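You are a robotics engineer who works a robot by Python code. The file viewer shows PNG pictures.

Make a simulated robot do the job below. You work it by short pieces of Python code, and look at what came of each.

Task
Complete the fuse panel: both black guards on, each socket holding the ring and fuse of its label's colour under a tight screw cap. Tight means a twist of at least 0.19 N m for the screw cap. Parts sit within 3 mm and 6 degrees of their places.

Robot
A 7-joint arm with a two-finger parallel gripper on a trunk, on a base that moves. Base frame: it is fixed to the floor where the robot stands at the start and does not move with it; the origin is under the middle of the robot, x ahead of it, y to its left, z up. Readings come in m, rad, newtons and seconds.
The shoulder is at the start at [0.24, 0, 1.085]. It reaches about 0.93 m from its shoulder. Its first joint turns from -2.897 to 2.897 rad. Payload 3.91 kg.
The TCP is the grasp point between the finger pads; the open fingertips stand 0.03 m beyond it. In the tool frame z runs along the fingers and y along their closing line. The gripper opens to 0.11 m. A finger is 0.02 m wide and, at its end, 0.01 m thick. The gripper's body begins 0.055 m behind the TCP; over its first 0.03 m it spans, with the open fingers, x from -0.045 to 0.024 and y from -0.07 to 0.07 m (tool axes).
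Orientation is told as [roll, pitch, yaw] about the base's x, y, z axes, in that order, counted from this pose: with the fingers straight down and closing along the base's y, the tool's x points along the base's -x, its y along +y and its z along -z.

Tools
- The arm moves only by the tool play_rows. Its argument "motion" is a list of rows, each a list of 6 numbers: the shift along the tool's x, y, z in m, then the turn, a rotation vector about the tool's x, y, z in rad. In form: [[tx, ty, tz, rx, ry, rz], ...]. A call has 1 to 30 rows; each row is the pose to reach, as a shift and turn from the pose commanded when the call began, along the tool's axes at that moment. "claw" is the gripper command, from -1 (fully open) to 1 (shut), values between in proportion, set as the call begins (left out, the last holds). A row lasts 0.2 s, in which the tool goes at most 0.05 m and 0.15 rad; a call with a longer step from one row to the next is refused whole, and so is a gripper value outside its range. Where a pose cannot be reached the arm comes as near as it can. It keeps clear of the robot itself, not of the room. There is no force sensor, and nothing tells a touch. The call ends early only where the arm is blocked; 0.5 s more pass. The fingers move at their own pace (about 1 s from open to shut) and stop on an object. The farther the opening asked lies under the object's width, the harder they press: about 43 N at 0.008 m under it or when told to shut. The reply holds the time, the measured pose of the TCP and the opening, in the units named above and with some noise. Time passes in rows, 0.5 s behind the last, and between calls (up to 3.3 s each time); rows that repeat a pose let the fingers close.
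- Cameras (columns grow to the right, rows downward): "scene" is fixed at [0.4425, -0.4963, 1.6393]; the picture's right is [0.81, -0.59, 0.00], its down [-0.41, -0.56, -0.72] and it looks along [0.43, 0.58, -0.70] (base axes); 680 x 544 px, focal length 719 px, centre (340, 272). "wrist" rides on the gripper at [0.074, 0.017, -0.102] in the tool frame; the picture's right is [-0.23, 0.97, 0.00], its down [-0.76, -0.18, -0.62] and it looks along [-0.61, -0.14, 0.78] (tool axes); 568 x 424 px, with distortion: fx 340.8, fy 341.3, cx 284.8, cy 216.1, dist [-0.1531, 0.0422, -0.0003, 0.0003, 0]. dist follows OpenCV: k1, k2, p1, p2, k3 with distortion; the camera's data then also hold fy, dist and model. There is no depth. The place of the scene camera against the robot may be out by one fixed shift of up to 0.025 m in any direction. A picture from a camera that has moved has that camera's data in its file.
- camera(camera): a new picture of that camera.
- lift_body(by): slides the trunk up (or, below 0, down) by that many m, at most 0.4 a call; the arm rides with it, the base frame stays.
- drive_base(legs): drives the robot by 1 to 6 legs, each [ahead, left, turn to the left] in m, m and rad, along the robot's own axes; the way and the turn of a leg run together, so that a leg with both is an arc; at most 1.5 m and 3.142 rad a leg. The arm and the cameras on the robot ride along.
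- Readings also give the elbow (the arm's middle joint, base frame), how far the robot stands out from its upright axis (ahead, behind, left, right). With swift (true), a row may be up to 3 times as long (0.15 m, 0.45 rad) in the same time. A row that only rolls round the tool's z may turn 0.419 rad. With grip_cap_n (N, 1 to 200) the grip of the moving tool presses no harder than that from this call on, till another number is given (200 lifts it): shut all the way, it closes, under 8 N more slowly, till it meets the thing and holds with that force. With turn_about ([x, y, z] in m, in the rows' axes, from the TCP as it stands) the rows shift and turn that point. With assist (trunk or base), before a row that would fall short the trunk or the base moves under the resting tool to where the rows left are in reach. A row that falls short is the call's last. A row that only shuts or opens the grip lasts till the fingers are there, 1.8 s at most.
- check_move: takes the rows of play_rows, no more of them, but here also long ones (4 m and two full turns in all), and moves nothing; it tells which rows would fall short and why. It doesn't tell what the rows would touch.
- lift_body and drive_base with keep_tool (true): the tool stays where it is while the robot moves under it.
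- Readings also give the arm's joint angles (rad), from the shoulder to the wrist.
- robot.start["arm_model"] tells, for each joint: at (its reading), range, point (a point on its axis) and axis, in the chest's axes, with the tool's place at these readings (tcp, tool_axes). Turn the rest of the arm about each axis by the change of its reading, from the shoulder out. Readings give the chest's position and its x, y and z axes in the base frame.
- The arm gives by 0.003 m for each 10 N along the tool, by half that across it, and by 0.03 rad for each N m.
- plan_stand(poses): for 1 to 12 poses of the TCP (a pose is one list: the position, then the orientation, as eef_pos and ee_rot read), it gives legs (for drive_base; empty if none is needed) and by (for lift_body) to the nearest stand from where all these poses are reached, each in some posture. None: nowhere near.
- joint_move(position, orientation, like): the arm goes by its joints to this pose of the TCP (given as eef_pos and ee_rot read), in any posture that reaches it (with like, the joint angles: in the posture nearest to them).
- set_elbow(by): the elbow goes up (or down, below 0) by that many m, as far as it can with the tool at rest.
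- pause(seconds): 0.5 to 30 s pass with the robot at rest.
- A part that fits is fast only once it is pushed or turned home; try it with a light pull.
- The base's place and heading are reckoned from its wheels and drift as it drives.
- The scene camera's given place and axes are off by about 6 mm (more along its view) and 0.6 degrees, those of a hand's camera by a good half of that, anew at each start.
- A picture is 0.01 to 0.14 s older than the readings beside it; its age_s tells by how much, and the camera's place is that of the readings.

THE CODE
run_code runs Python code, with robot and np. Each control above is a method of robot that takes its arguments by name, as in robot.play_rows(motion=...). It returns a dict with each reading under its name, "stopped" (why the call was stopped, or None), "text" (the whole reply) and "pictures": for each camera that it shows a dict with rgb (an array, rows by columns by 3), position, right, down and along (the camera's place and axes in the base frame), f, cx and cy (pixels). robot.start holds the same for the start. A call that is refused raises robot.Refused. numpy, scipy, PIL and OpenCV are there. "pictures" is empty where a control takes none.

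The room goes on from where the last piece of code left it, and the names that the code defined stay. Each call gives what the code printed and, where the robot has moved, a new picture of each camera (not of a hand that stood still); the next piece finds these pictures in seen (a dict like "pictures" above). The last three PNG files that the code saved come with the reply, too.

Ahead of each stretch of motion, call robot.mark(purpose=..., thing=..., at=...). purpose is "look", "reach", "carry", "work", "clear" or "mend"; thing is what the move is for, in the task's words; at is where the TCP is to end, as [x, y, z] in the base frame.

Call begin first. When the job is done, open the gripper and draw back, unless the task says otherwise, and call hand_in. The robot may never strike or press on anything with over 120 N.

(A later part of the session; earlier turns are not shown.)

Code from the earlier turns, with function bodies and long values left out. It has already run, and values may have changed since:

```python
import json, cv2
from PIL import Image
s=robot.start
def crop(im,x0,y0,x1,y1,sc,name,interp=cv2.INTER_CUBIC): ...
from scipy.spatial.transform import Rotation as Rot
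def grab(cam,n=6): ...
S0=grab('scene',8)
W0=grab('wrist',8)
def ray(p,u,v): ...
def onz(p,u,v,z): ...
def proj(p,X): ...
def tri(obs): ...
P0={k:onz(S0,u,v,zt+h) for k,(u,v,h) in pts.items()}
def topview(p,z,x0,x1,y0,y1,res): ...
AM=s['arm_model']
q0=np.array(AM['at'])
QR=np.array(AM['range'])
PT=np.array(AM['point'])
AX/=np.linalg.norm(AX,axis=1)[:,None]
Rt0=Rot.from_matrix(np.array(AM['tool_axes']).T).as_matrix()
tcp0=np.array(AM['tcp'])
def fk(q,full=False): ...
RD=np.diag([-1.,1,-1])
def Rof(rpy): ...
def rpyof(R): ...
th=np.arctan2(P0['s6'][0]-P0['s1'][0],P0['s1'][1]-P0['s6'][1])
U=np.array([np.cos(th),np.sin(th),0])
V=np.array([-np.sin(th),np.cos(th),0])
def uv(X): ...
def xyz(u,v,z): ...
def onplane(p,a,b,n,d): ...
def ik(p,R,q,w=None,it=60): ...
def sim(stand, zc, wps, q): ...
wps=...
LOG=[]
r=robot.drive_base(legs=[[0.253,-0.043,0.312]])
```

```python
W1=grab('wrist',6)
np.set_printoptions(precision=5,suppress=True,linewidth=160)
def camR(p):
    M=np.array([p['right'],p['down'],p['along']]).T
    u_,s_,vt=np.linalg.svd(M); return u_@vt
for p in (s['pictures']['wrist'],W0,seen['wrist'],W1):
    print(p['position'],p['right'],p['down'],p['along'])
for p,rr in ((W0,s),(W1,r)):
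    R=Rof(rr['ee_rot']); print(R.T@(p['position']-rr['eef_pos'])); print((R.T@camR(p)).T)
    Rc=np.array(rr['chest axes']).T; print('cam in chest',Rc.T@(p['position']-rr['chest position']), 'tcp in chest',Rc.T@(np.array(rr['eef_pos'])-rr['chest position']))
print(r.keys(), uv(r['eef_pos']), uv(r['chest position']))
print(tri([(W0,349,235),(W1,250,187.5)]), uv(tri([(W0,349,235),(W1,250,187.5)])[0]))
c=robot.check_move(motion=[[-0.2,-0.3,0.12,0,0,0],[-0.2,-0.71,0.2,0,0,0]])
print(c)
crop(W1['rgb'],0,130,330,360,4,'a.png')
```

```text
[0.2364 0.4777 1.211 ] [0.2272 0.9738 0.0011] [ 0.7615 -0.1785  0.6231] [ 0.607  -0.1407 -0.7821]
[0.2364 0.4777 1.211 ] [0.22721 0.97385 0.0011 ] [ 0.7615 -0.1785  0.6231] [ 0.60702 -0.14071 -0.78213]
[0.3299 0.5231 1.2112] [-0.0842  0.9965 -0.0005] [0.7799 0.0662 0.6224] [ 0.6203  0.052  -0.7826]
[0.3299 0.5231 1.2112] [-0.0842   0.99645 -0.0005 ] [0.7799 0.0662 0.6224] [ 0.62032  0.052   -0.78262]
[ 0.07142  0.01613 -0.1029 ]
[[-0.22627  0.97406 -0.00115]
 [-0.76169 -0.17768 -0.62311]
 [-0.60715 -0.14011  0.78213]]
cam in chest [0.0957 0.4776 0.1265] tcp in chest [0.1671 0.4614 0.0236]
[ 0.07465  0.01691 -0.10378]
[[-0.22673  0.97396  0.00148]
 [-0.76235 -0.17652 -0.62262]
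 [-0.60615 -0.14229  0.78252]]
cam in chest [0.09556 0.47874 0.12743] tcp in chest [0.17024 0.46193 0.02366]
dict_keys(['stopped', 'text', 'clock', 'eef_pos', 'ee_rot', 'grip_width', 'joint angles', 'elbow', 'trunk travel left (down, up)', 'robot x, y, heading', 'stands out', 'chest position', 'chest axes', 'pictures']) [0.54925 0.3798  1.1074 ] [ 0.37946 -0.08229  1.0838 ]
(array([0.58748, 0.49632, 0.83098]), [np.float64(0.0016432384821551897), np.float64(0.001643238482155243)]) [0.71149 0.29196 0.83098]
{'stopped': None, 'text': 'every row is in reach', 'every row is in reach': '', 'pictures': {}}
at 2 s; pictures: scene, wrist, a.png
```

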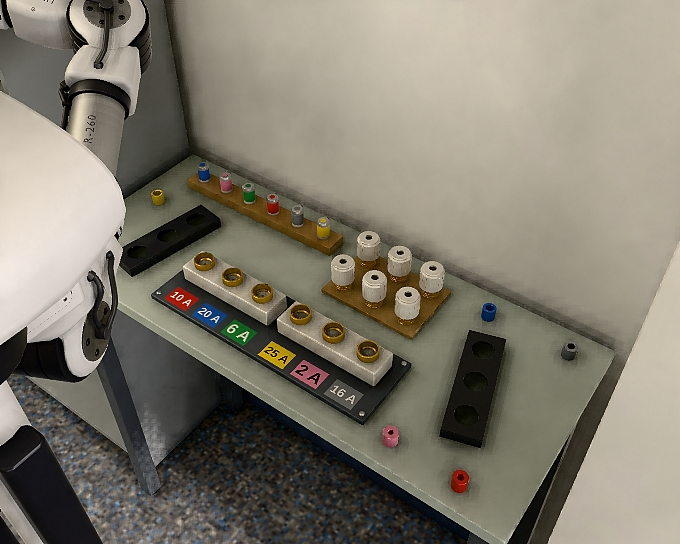

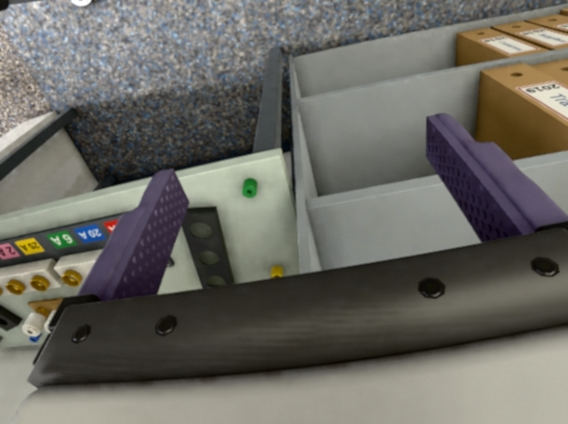

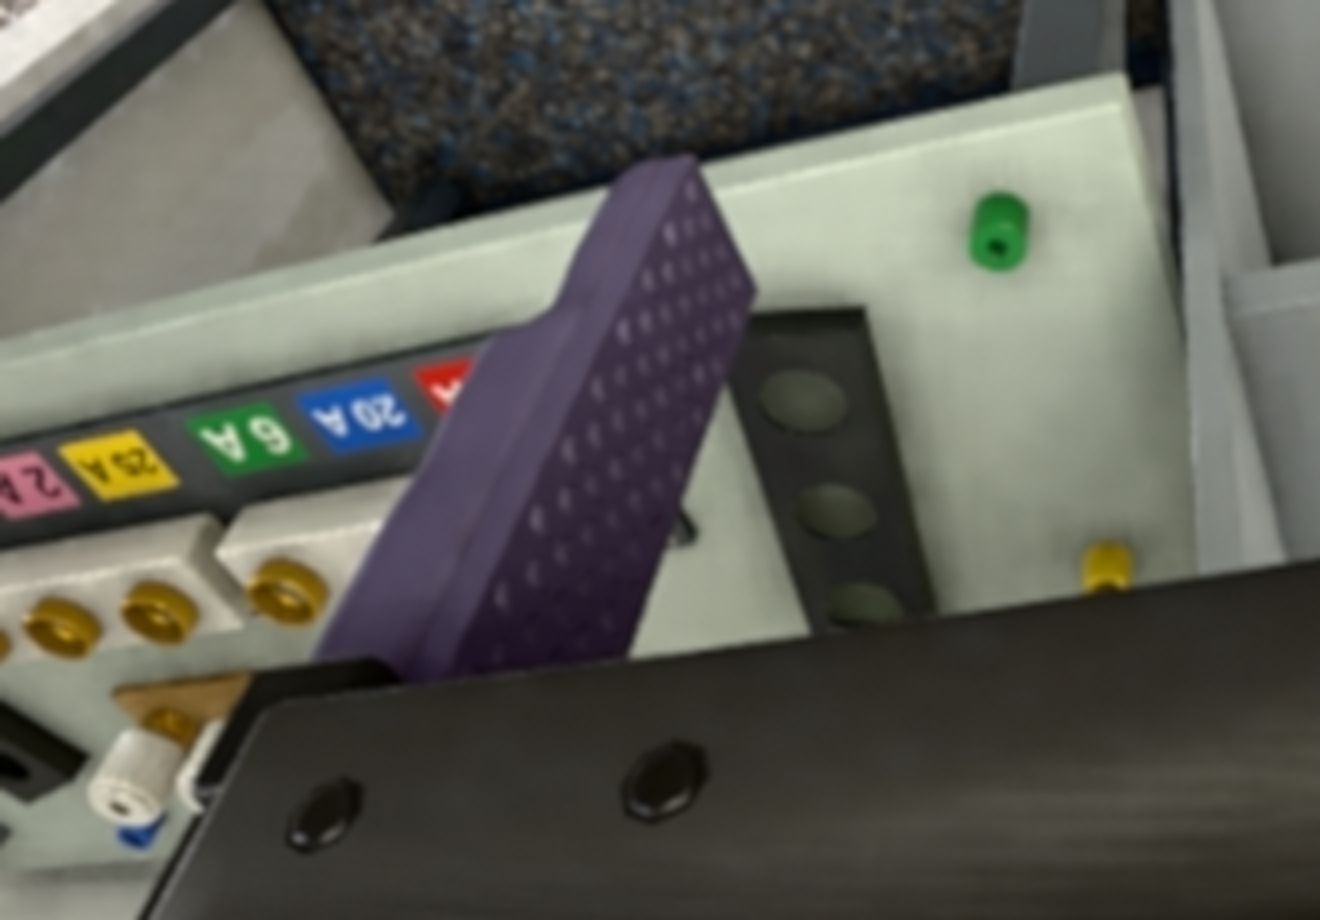

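```python
TB=Rot.from_euler('z',th).as_matrix()   # table axes -> base frame
def Ry(yaw,pitch=0,roll=0): return Rof([roll,pitch,yaw])
def toT(p):
    q=dict(p)
    for k in ('position','right','down','along'): q[k]=TB.T@np.array(p[k])
    return q
p_init=(np.array(r['eef_pos'])+np.array(r['chest position'])+Rot.from_euler('z',0.3132).apply(tcp0)+(W1['position']-Rof([0,0,.3132])@np.array([.074,.017,-.102])))/3
CMD={'p':TB.T@p_init,'R':Ry(0.3130-th),'yaw':0.3130-th,'pitch':0.0}
print(CMD)
VIEWS=[]
def claw_of(w): return float(np.clip(1-2*w/0.11,-1,1))
def mark(purpose,thing,at): robot.mark(purpose=purpose,thing=thing,at=[float(x) for x in (TB@np.array(at[:3],float)).round(4)])
def cur(): return np.r_[CMD['p'],CMD['yaw'],CMD['pitch']]
def path(wps,vmax=0.042,wmax=0.135,blend=0.03,ease=True,nmin=1):
    # wps: rows of u,v,z,yaw(,pitch); rounded corners, eased ends
    W=[cur()]
    for w in wps:
        w=list(w)
        W.append(np.array(w+list(W[-1][len(w):]),float))
    W=np.array(W); sc=np.array([1/vmax]*3+[1/wmax]*2)
    def ln(d): return max(np.linalg.norm(d[:3])/vmax,np.linalg.norm(d[3:])/wmax)
    D=[W[0]]
    for i in range(1,len(W)-1):
        a,b,c=W[i-1],W[i],W[i+1]
        la,lc=np.linalg.norm((b-a)[:3])+1e-9,np.linalg.norm((c-b)[:3])+1e-9
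        pa=b+(a-b)*min(0.5,blend/la); pc=b+(c-b)*min(0.5,blend/lc)
        for t in np.linspace(0,1,9): D.append((1-t)**2*pa+2*t*(1-t)*b+t*t*pc)
    D.append(W[-1]); D=np.array(D)
    L=np.r_[0,np.cumsum([ln(d)+1e-9 for d in np.diff(D,axis=0)])]
    n=max(nmin,int(np.ceil(L[-1]+(1.4 if ease and L[-1]>0.7 else 0)-1e-6)))
    st=np.ones(n)
    if ease and n>=3: st[0]=0.55; st[-1]=0.3; st[-2]=0.75
    ss=np.cumsum(st)/st.sum()*L[-1]
    return np.array([[np.interp(x,L,D[:,k]) for k in range(5)] for x in ss])
def rows_of(PP):
    out=[]
    for x in PP:
        out.append([float(v) for v in np.r_[CMD['R'].T@(x[:3]-CMD['p']),Rot.from_matrix(CMD['R'].T@Ry(x[3],x[4])).as_rotvec()]])
    return out
def status(r):
    p=TB.T@np.array(r['eef_pos']); R=TB.T@Rof(r['ee_rot'])
    print('t',r['clock'],'stop',r['stopped'],'cmd',cur().round(4),'d_mm',((p-CMD['p'])*1000).round(1),'drot',Rot.from_matrix(R@CMD['R'].T).as_rotvec().round(3),'w',r['grip_width'])
    print('   q',r['joint angles'],'elb',uv(r['elbow']).round(3),'chest z',r['chest position'][2])
def play(PP,w=None,cap=None,**kw):
    PP=np.array(PP)
    for i in range(0,len(PP),30):
        part=PP[i:i+30]; a=dict(motion=rows_of(part),**kw)
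        if w is not None: a['claw']=claw_of(w)
        if cap is not None: a['grip_cap_n']=cap
        r=robot.play_rows(**a); x=part[-1]
        CMD.update(p=x[:3].copy(),yaw=x[3],pitch=x[4],R=Ry(x[3],x[4]))
        r['cmd']=cur(); LOG.append(r); status(r)
        if r['stopped']: print(r['text']); raise RuntimeError('stopped')
    return r
def go(wps,w=None,cap=None,**kw): return play(path(wps,**kw),w,cap)
def check(wps,**kw):
    PP=path(wps,**kw); idx=np.unique(np.linspace(0,len(PP)-1,min(30,len(PP))).round().astype(int))
    print(len(PP),'rows:',robot.check_move(motion=rows_of(PP[idx]))['text'])
def look(name,n=5):
    p=toT(grab('wrist',n)); p.pop('all'); r=LOG[-1]
    p.update(name=name,cmd=cur(),eef=TB.T@np.array(r['eef_pos']),eeR=TB.T@Rof(r['ee_rot']),q=np.array(r['joint angles']),w=r['grip_width'],chest=TB.T@np.array(r['chest position']))
    VIEWS.append(p); VW[name]=p; return p
VW={}
p=toT(W1); p.pop('all'); p.update(name='v0',cmd=cur(),eef=uv(r['eef_pos']),eeR=TB.T@Rof(r['ee_rot']),q=np.array(r['joint angles']),w=.11,chest=uv(r['chest position'])); VIEWS.append(p); VW['v0']=p
ST=toT(S0); ST.pop('all')
wp=[(0.76,0.20,1.04,0),(0.83,0.06,0.99,0)]
check(wp,blend=0.1)
mark('reach','pink ring',(0.83,0.06,0.99))
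r=go(wp,blend=0.1); print(r['text'])
A=look('A'); crop(A['rgb'],0,0,568,300,2.5,'a.png')
```

```text
{'p': array([0.5486 , 0.37954, 1.10763]), 'R': array([[-1.     , -0.00091,  0.     ],
       [-0.00091,  1.     ,  0.     ],
       [ 0.     ,  0.     , -1.     ]]), 'yaw': np.float64(0.0009070938818190877), 'pitch': 0.0}
13 rows: every row is in reach
t 5.3 stop None cmd [0.83 0.06 0.99 0.   0.  ] d_mm [ 0.1  1.1 -0.4] drot [0.001 0.    0.001] w 0.1099
   q [0.724, 1.689, -1.314, 2.189, -1.321, 1.707, -1.646] elb [ 0.771 -0.29   1.136] chest z 1.0839
clock: 5.3
eef_pos: [0.7713, 0.313, 0.9896]
ee_rot: [0.001, 0.0, 0.313]
grip_width: 0.1099
joint angles: [0.724, 1.689, -1.314, 2.189, -1.321, 1.707, -1.646]
elbow: [0.8228, -0.0397, 1.1358]
joints allow a turn about the tool's z of: [4.712, -1.396]
trunk travel left (down, up): [-0.6, 0.082]
robot x, y, heading: [0.2557, -0.0025, 0.311]
stands out: [0.635, 0.34, 0.34, 0.34]
chest position: [0.3867, 0.0382, 1.0839]
chest axes: [[0.9513, 0.3082, 0.0], [-0.3082, 0.9513, 0.0], [0.0, 0.0, 1.0]]
at 5 s; pictures: scene, wrist, a.png
```

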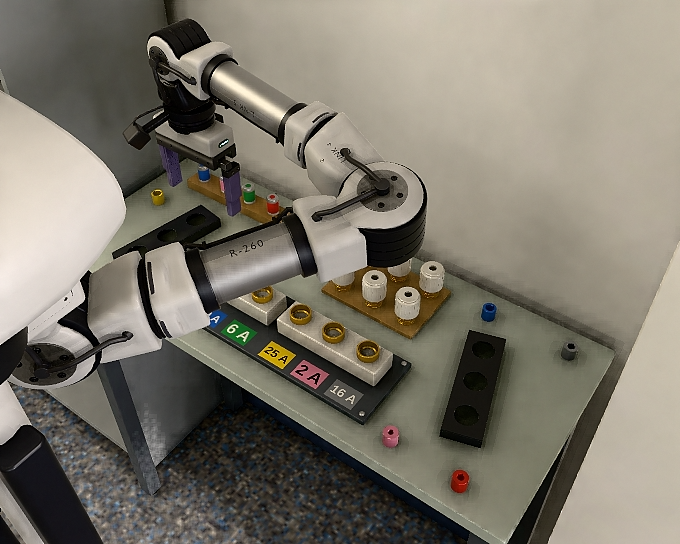

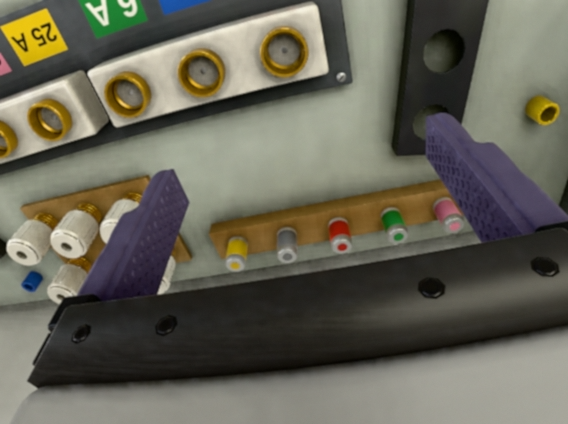

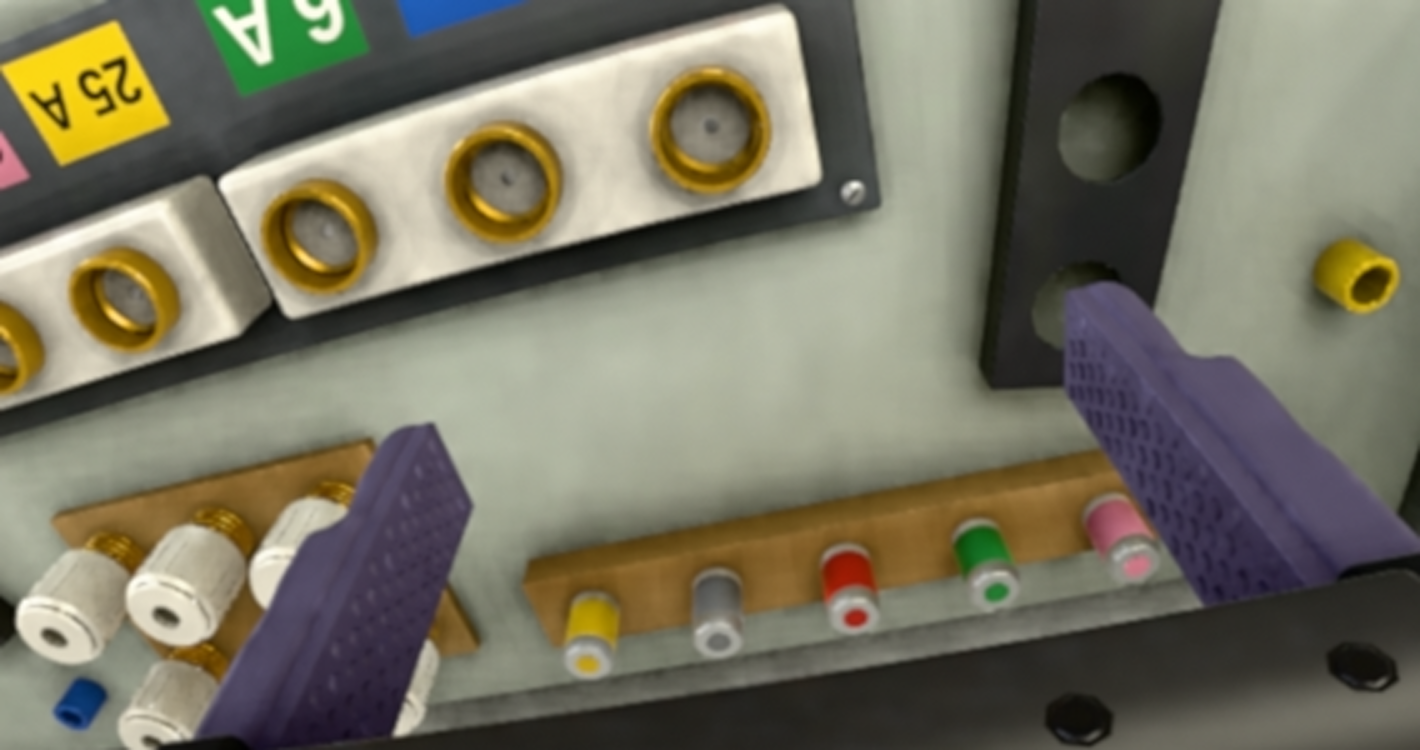

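```python
v0=VW['v0']
print('s3',tri([(A,127.5,95),(v0,71.5,278.5)]), tri([(A,127.5,95),(ST,262,290.5)]))
print('s4',tri([(A,50,120),(v0,39,283.5)]), tri([(A,50,120),(ST,300.7,311.3)]))
print('gL2',tri([(A,444,51),(v0,209,257.5)]), tri([(A,444,51),(ST,167,235.5)]))
print('yellow',tri([(A,548,114),(ST,157.3,193.5)]))
print('fred',tri([(A,342,247),(ST,272,196.6)]))
print('c3',tri([(A,22,255),(v0,30,331.5)]),tri([(A,22,255),(ST,408,294)]))
crop(A['rgb'],90,15,330,135,6,'a.png')
crop(seen['scene']['rgb'],110,10,330,230,5,'b.png')
```

```text
s3 (array([ 0.80604, -0.05568,  0.84953]), [np.float64(0.0011018593414103388), np.float64(0.0011018593414100224)]) (array([ 0.81464, -0.05802,  0.85274]), [np.float64(0.009105819025255464), np.float64(0.00910581902525551)])
s4 (array([ 0.80616, -0.13   ,  0.84925]), [np.float64(0.001571589506901293), np.float64(0.0015715895069012852)]) (array([ 0.81537, -0.13261,  0.85152]), [np.float64(0.00943400261785121), np.float64(0.009434002617851184)])
gL2 (array([0.83539, 0.18529, 0.81969]), [np.float64(0.0008847840476848162), np.float64(0.0008847840476849433)]) (array([0.83865, 0.17627, 0.8324 ]), [np.float64(0.0077224334612131665), np.float64(0.007722433461213387)])
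yellow (array([0.89889, 0.25986, 0.84664]), [np.float64(0.008281143450319878), np.float64(0.00828114345032004)])
fred (array([1.01093, 0.08018, 0.84451]), [np.float64(0.006993983340690017), np.float64(0.006993983340690104)])
c3 (array([ 0.9251 , -0.25129,  0.86066]), [np.float64(0.0006947024590072287), np.float64(0.0006947024590071068)]) (array([ 0.93056, -0.25119,  0.86454]), [np.float64(0.006646066891644128), np.float64(0.006646066891644162)])
at 5 s; pictures: a.png, b.png
```

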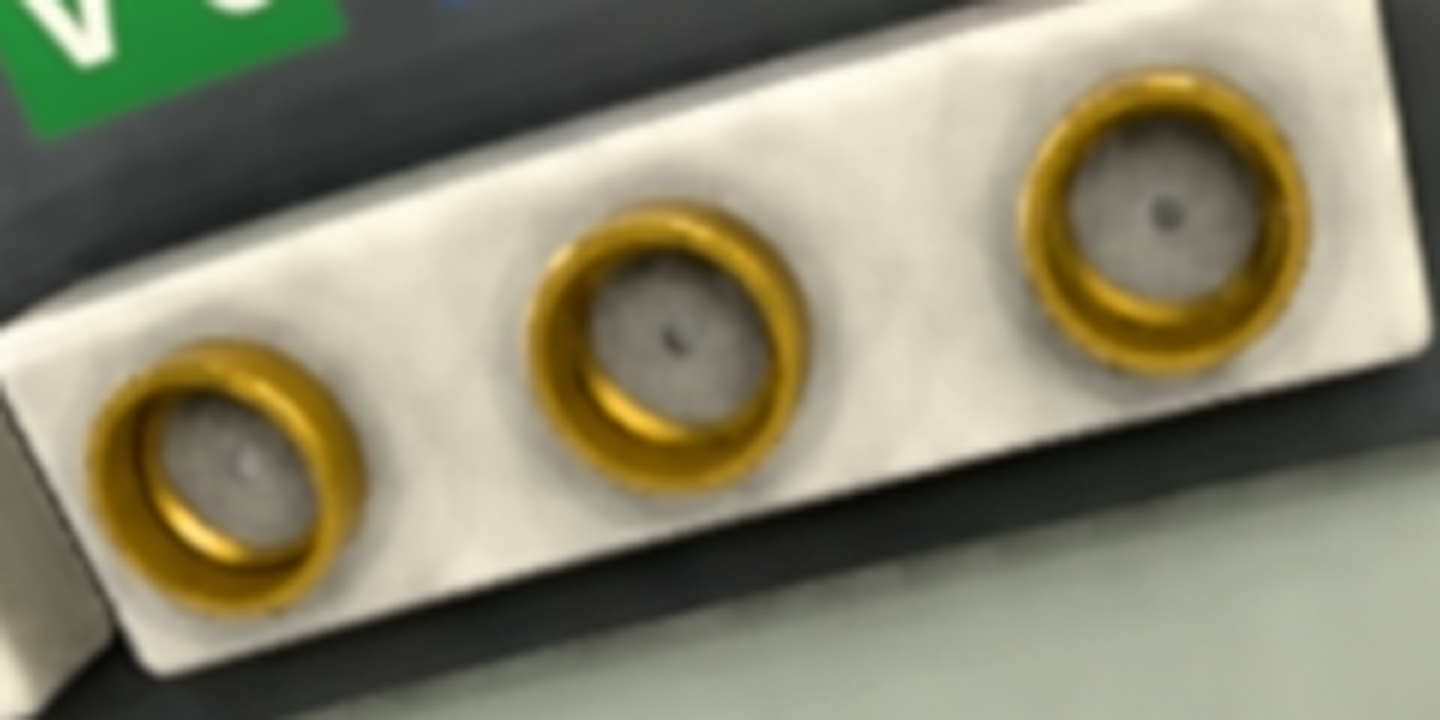

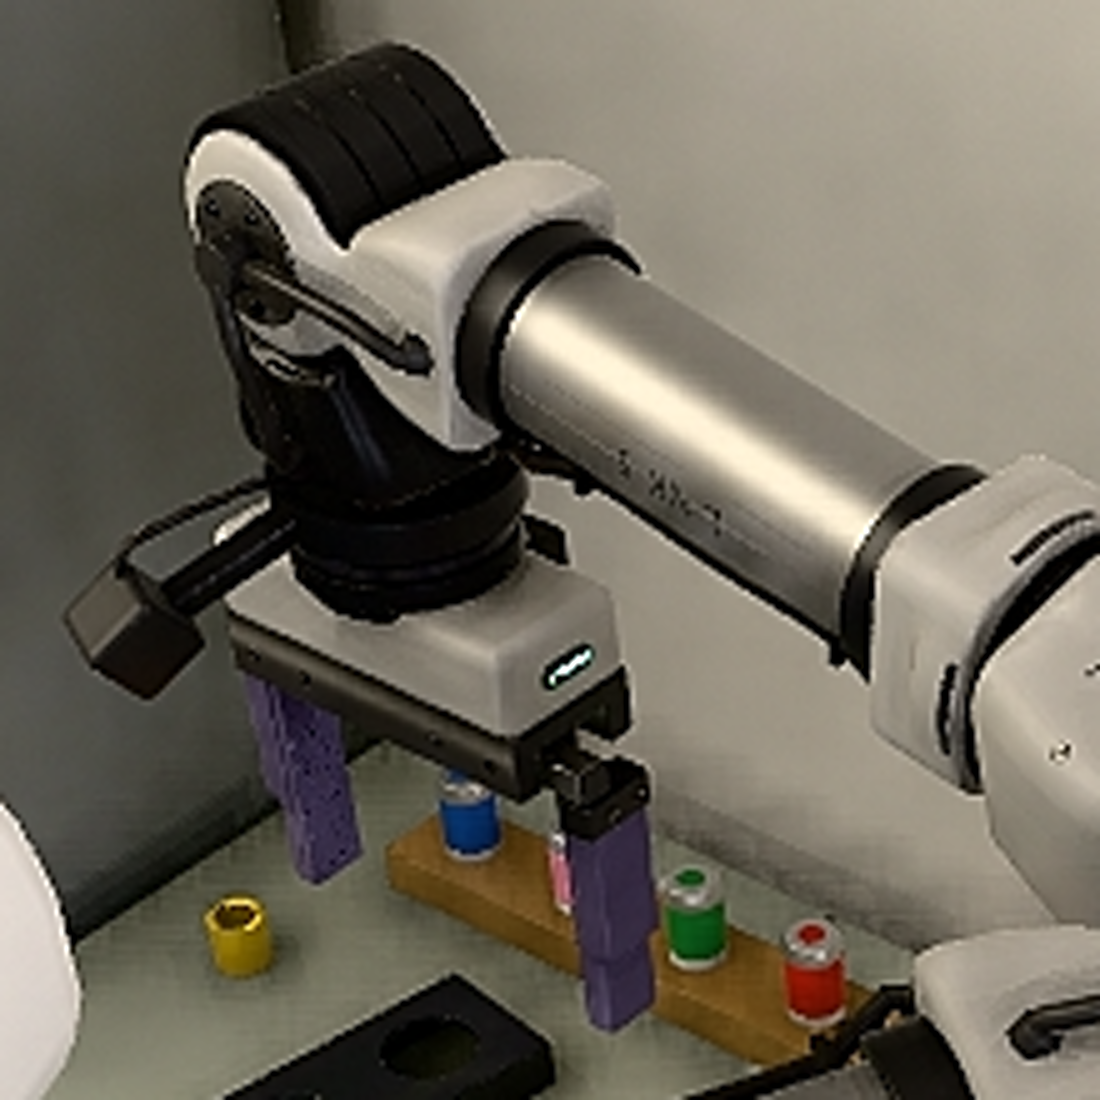

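```python
wp=[(0.80,-0.17,0.925,-0.25)]
check(wp)
mark('reach','pink ring',wp[-1])
r=go(wp)
B=look('B'); crop(B['rgb'],0,0,568,300,2.5,'a.png'); crop(B['rgb'],130,20,450,170,4.5,'b.png')
```

```text
8 rows: every row is in reach
t 7.4 stop None cmd [ 0.8   -0.17   0.925 -0.25   0.   ] d_mm [ 0.4  1.4 -1.3] drot [0.001 0.004 0.003] w 0.1099
   q [1.454, 1.585, -1.435, 2.372, -1.459, 1.655, -1.967] elb [ 0.556 -0.437  1.095] chest z 1.0864
at 7 s; pictures: scene, wrist, a.png, b.png
```

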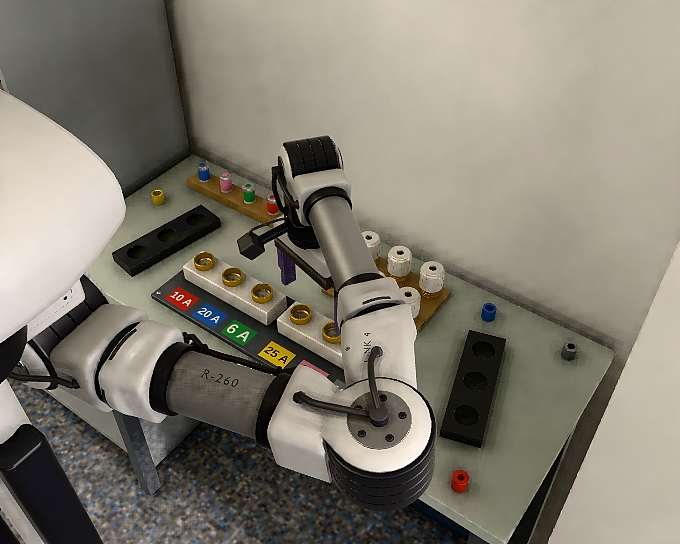

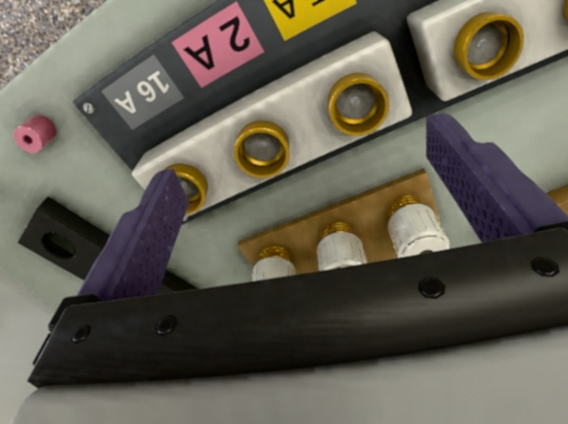

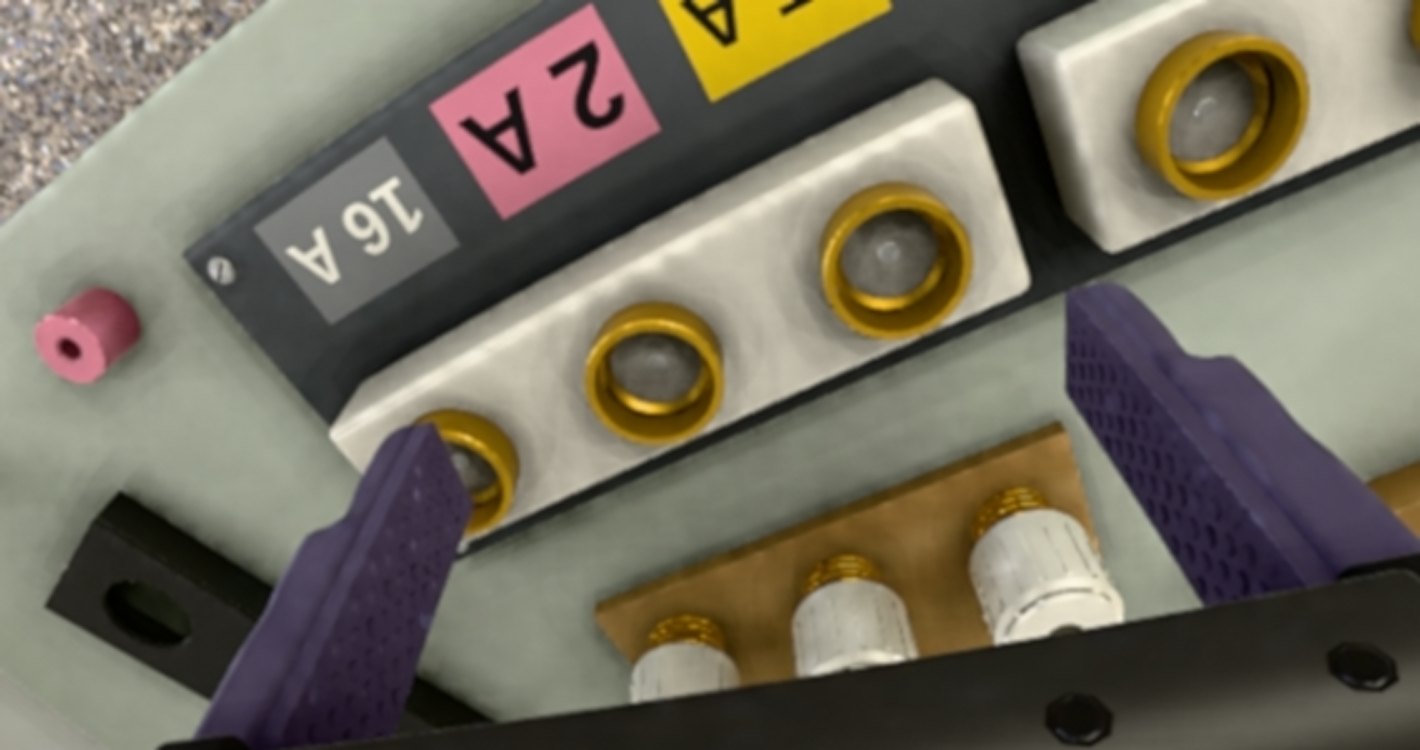

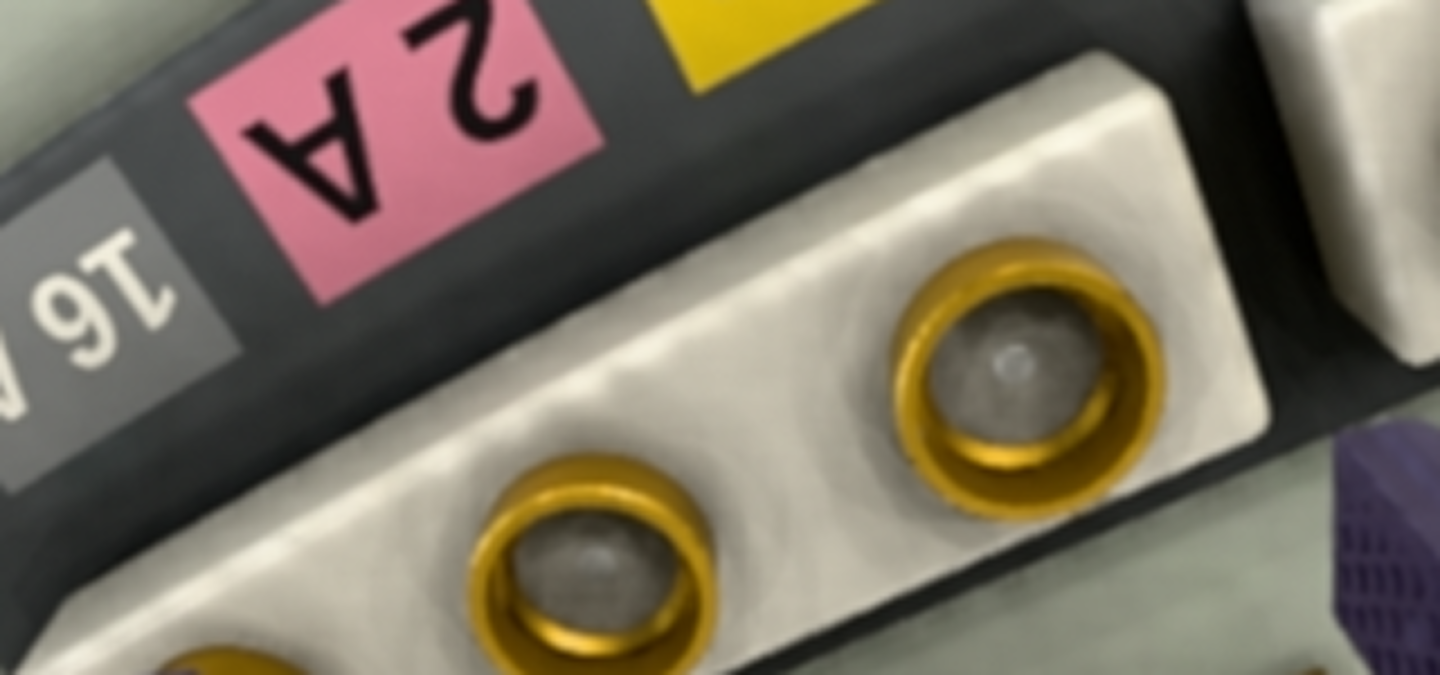

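```python
def show(p,x0,y0,x1,y1,sc,name,curves=(),grid=10,gam=1.0):
    im=p['rgb']
    if gam!=1: im=(255*(im/255.)**gam).astype(np.uint8)
    x0,y0,x1,y1=[int(v) for v in (x0,y0,x1,y1)]
    M=np.array([[sc,0,-(x0-0.5)*sc-0.5],[0,sc,-(y0-0.5)*sc-0.5]],float)
    c=cv2.warpAffine(im,M,(int((x1-x0)*sc),int((y1-y0)*sc)),flags=cv2.INTER_CUBIC)
    if grid:
        for x in range(-(-x0//grid)*grid,x1,grid):
            X=int(x*sc+M[0,2]); cv2.line(c,(X,0),(X,8),(255,255,255),1); cv2.putText(c,str(x),(X-12,20),0,0.4,(0,255,255),1)
        for y in range(-(-y0//grid)*grid,y1,grid):
            Y=int(y*sc+M[1,2]); cv2.line(c,(0,Y),(8,Y),(255,255,255),1); cv2.putText(c,str(y),(10,Y+4),0,0.4,(0,255,255),1)
    for cv in curves:
        col=(255,0,255)
        if isinstance(cv,tuple): cv,col=cv
        for a in np.atleast_2d(cv):
            if np.all(np.isfinite(a)) and np.abs(a).max()<5000:
                cv2.circle(c,(int(round((a[0]*sc+M[0,2])*4)),int(round((a[1]*sc+M[1,2])*4))),4,col,-1,cv2.LINE_AA,2)
    if name: Image.fromarray(c).save(name)
    return c
print('pink top',tri([(B,27.5,138.5),(ST,391,432.3)]), onz(B,27.5,138.5,0.82))
print('s3',tri([(A,127.5,95),(B,492,47)]));print('s4',tri([(A,49,121),(B,358.5,106)]))
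print('s3 floor',tri([(A,131,92),(B,482,42)]));print('s4 floor',tri([(A,57,115),(B,355.3,101)]))
print('25A corner',tri([(A,24,66),(B,284.5,40.5)]),tri([(v0,24,255),(A,24,66),(B,284.5,40.5)]))
show(A,0,0,200,110,7,'a.png'); show(B,70,0,300,140,6,'b.png'); show(ST,145,275,385,430,6,'c.png')
```

```text
pink top (array([ 0.73793, -0.34558,  0.82154]), [np.float64(0.0069717062895790416), np.float64(0.00697170628957915)]) [ 0.73204 -0.34188  0.82   ]
s3 (array([ 0.80785, -0.05504,  0.84985]), [np.float64(0.0011662106539896632), np.float64(0.0011662106539898492)])
s4 (array([ 0.8081 , -0.12936,  0.85028]), [np.float64(0.0009050384970082771), np.float64(0.0009050384970082783)])
s3 floor (array([ 0.80761, -0.05583,  0.8408 ]), [np.float64(0.0004137566977621702), np.float64(0.0004137566977621604)])
s4 floor (array([ 0.8088 , -0.12944,  0.83834]), [np.float64(0.0016539605271859068), np.float64(0.0016539605271858216)])
25A corner (array([ 0.76624, -0.15274,  0.81297]), [np.float64(0.001009803210487809), np.float64(0.0010098032104879642)]) (array([ 0.76484, -0.15327,  0.81469]), [np.float64(0.0032058209660875306), np.float64(0.0017790220210232377), np.float64(0.002171268682633868)])
at 7 s; pictures: a.png, b.png, c.png
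```

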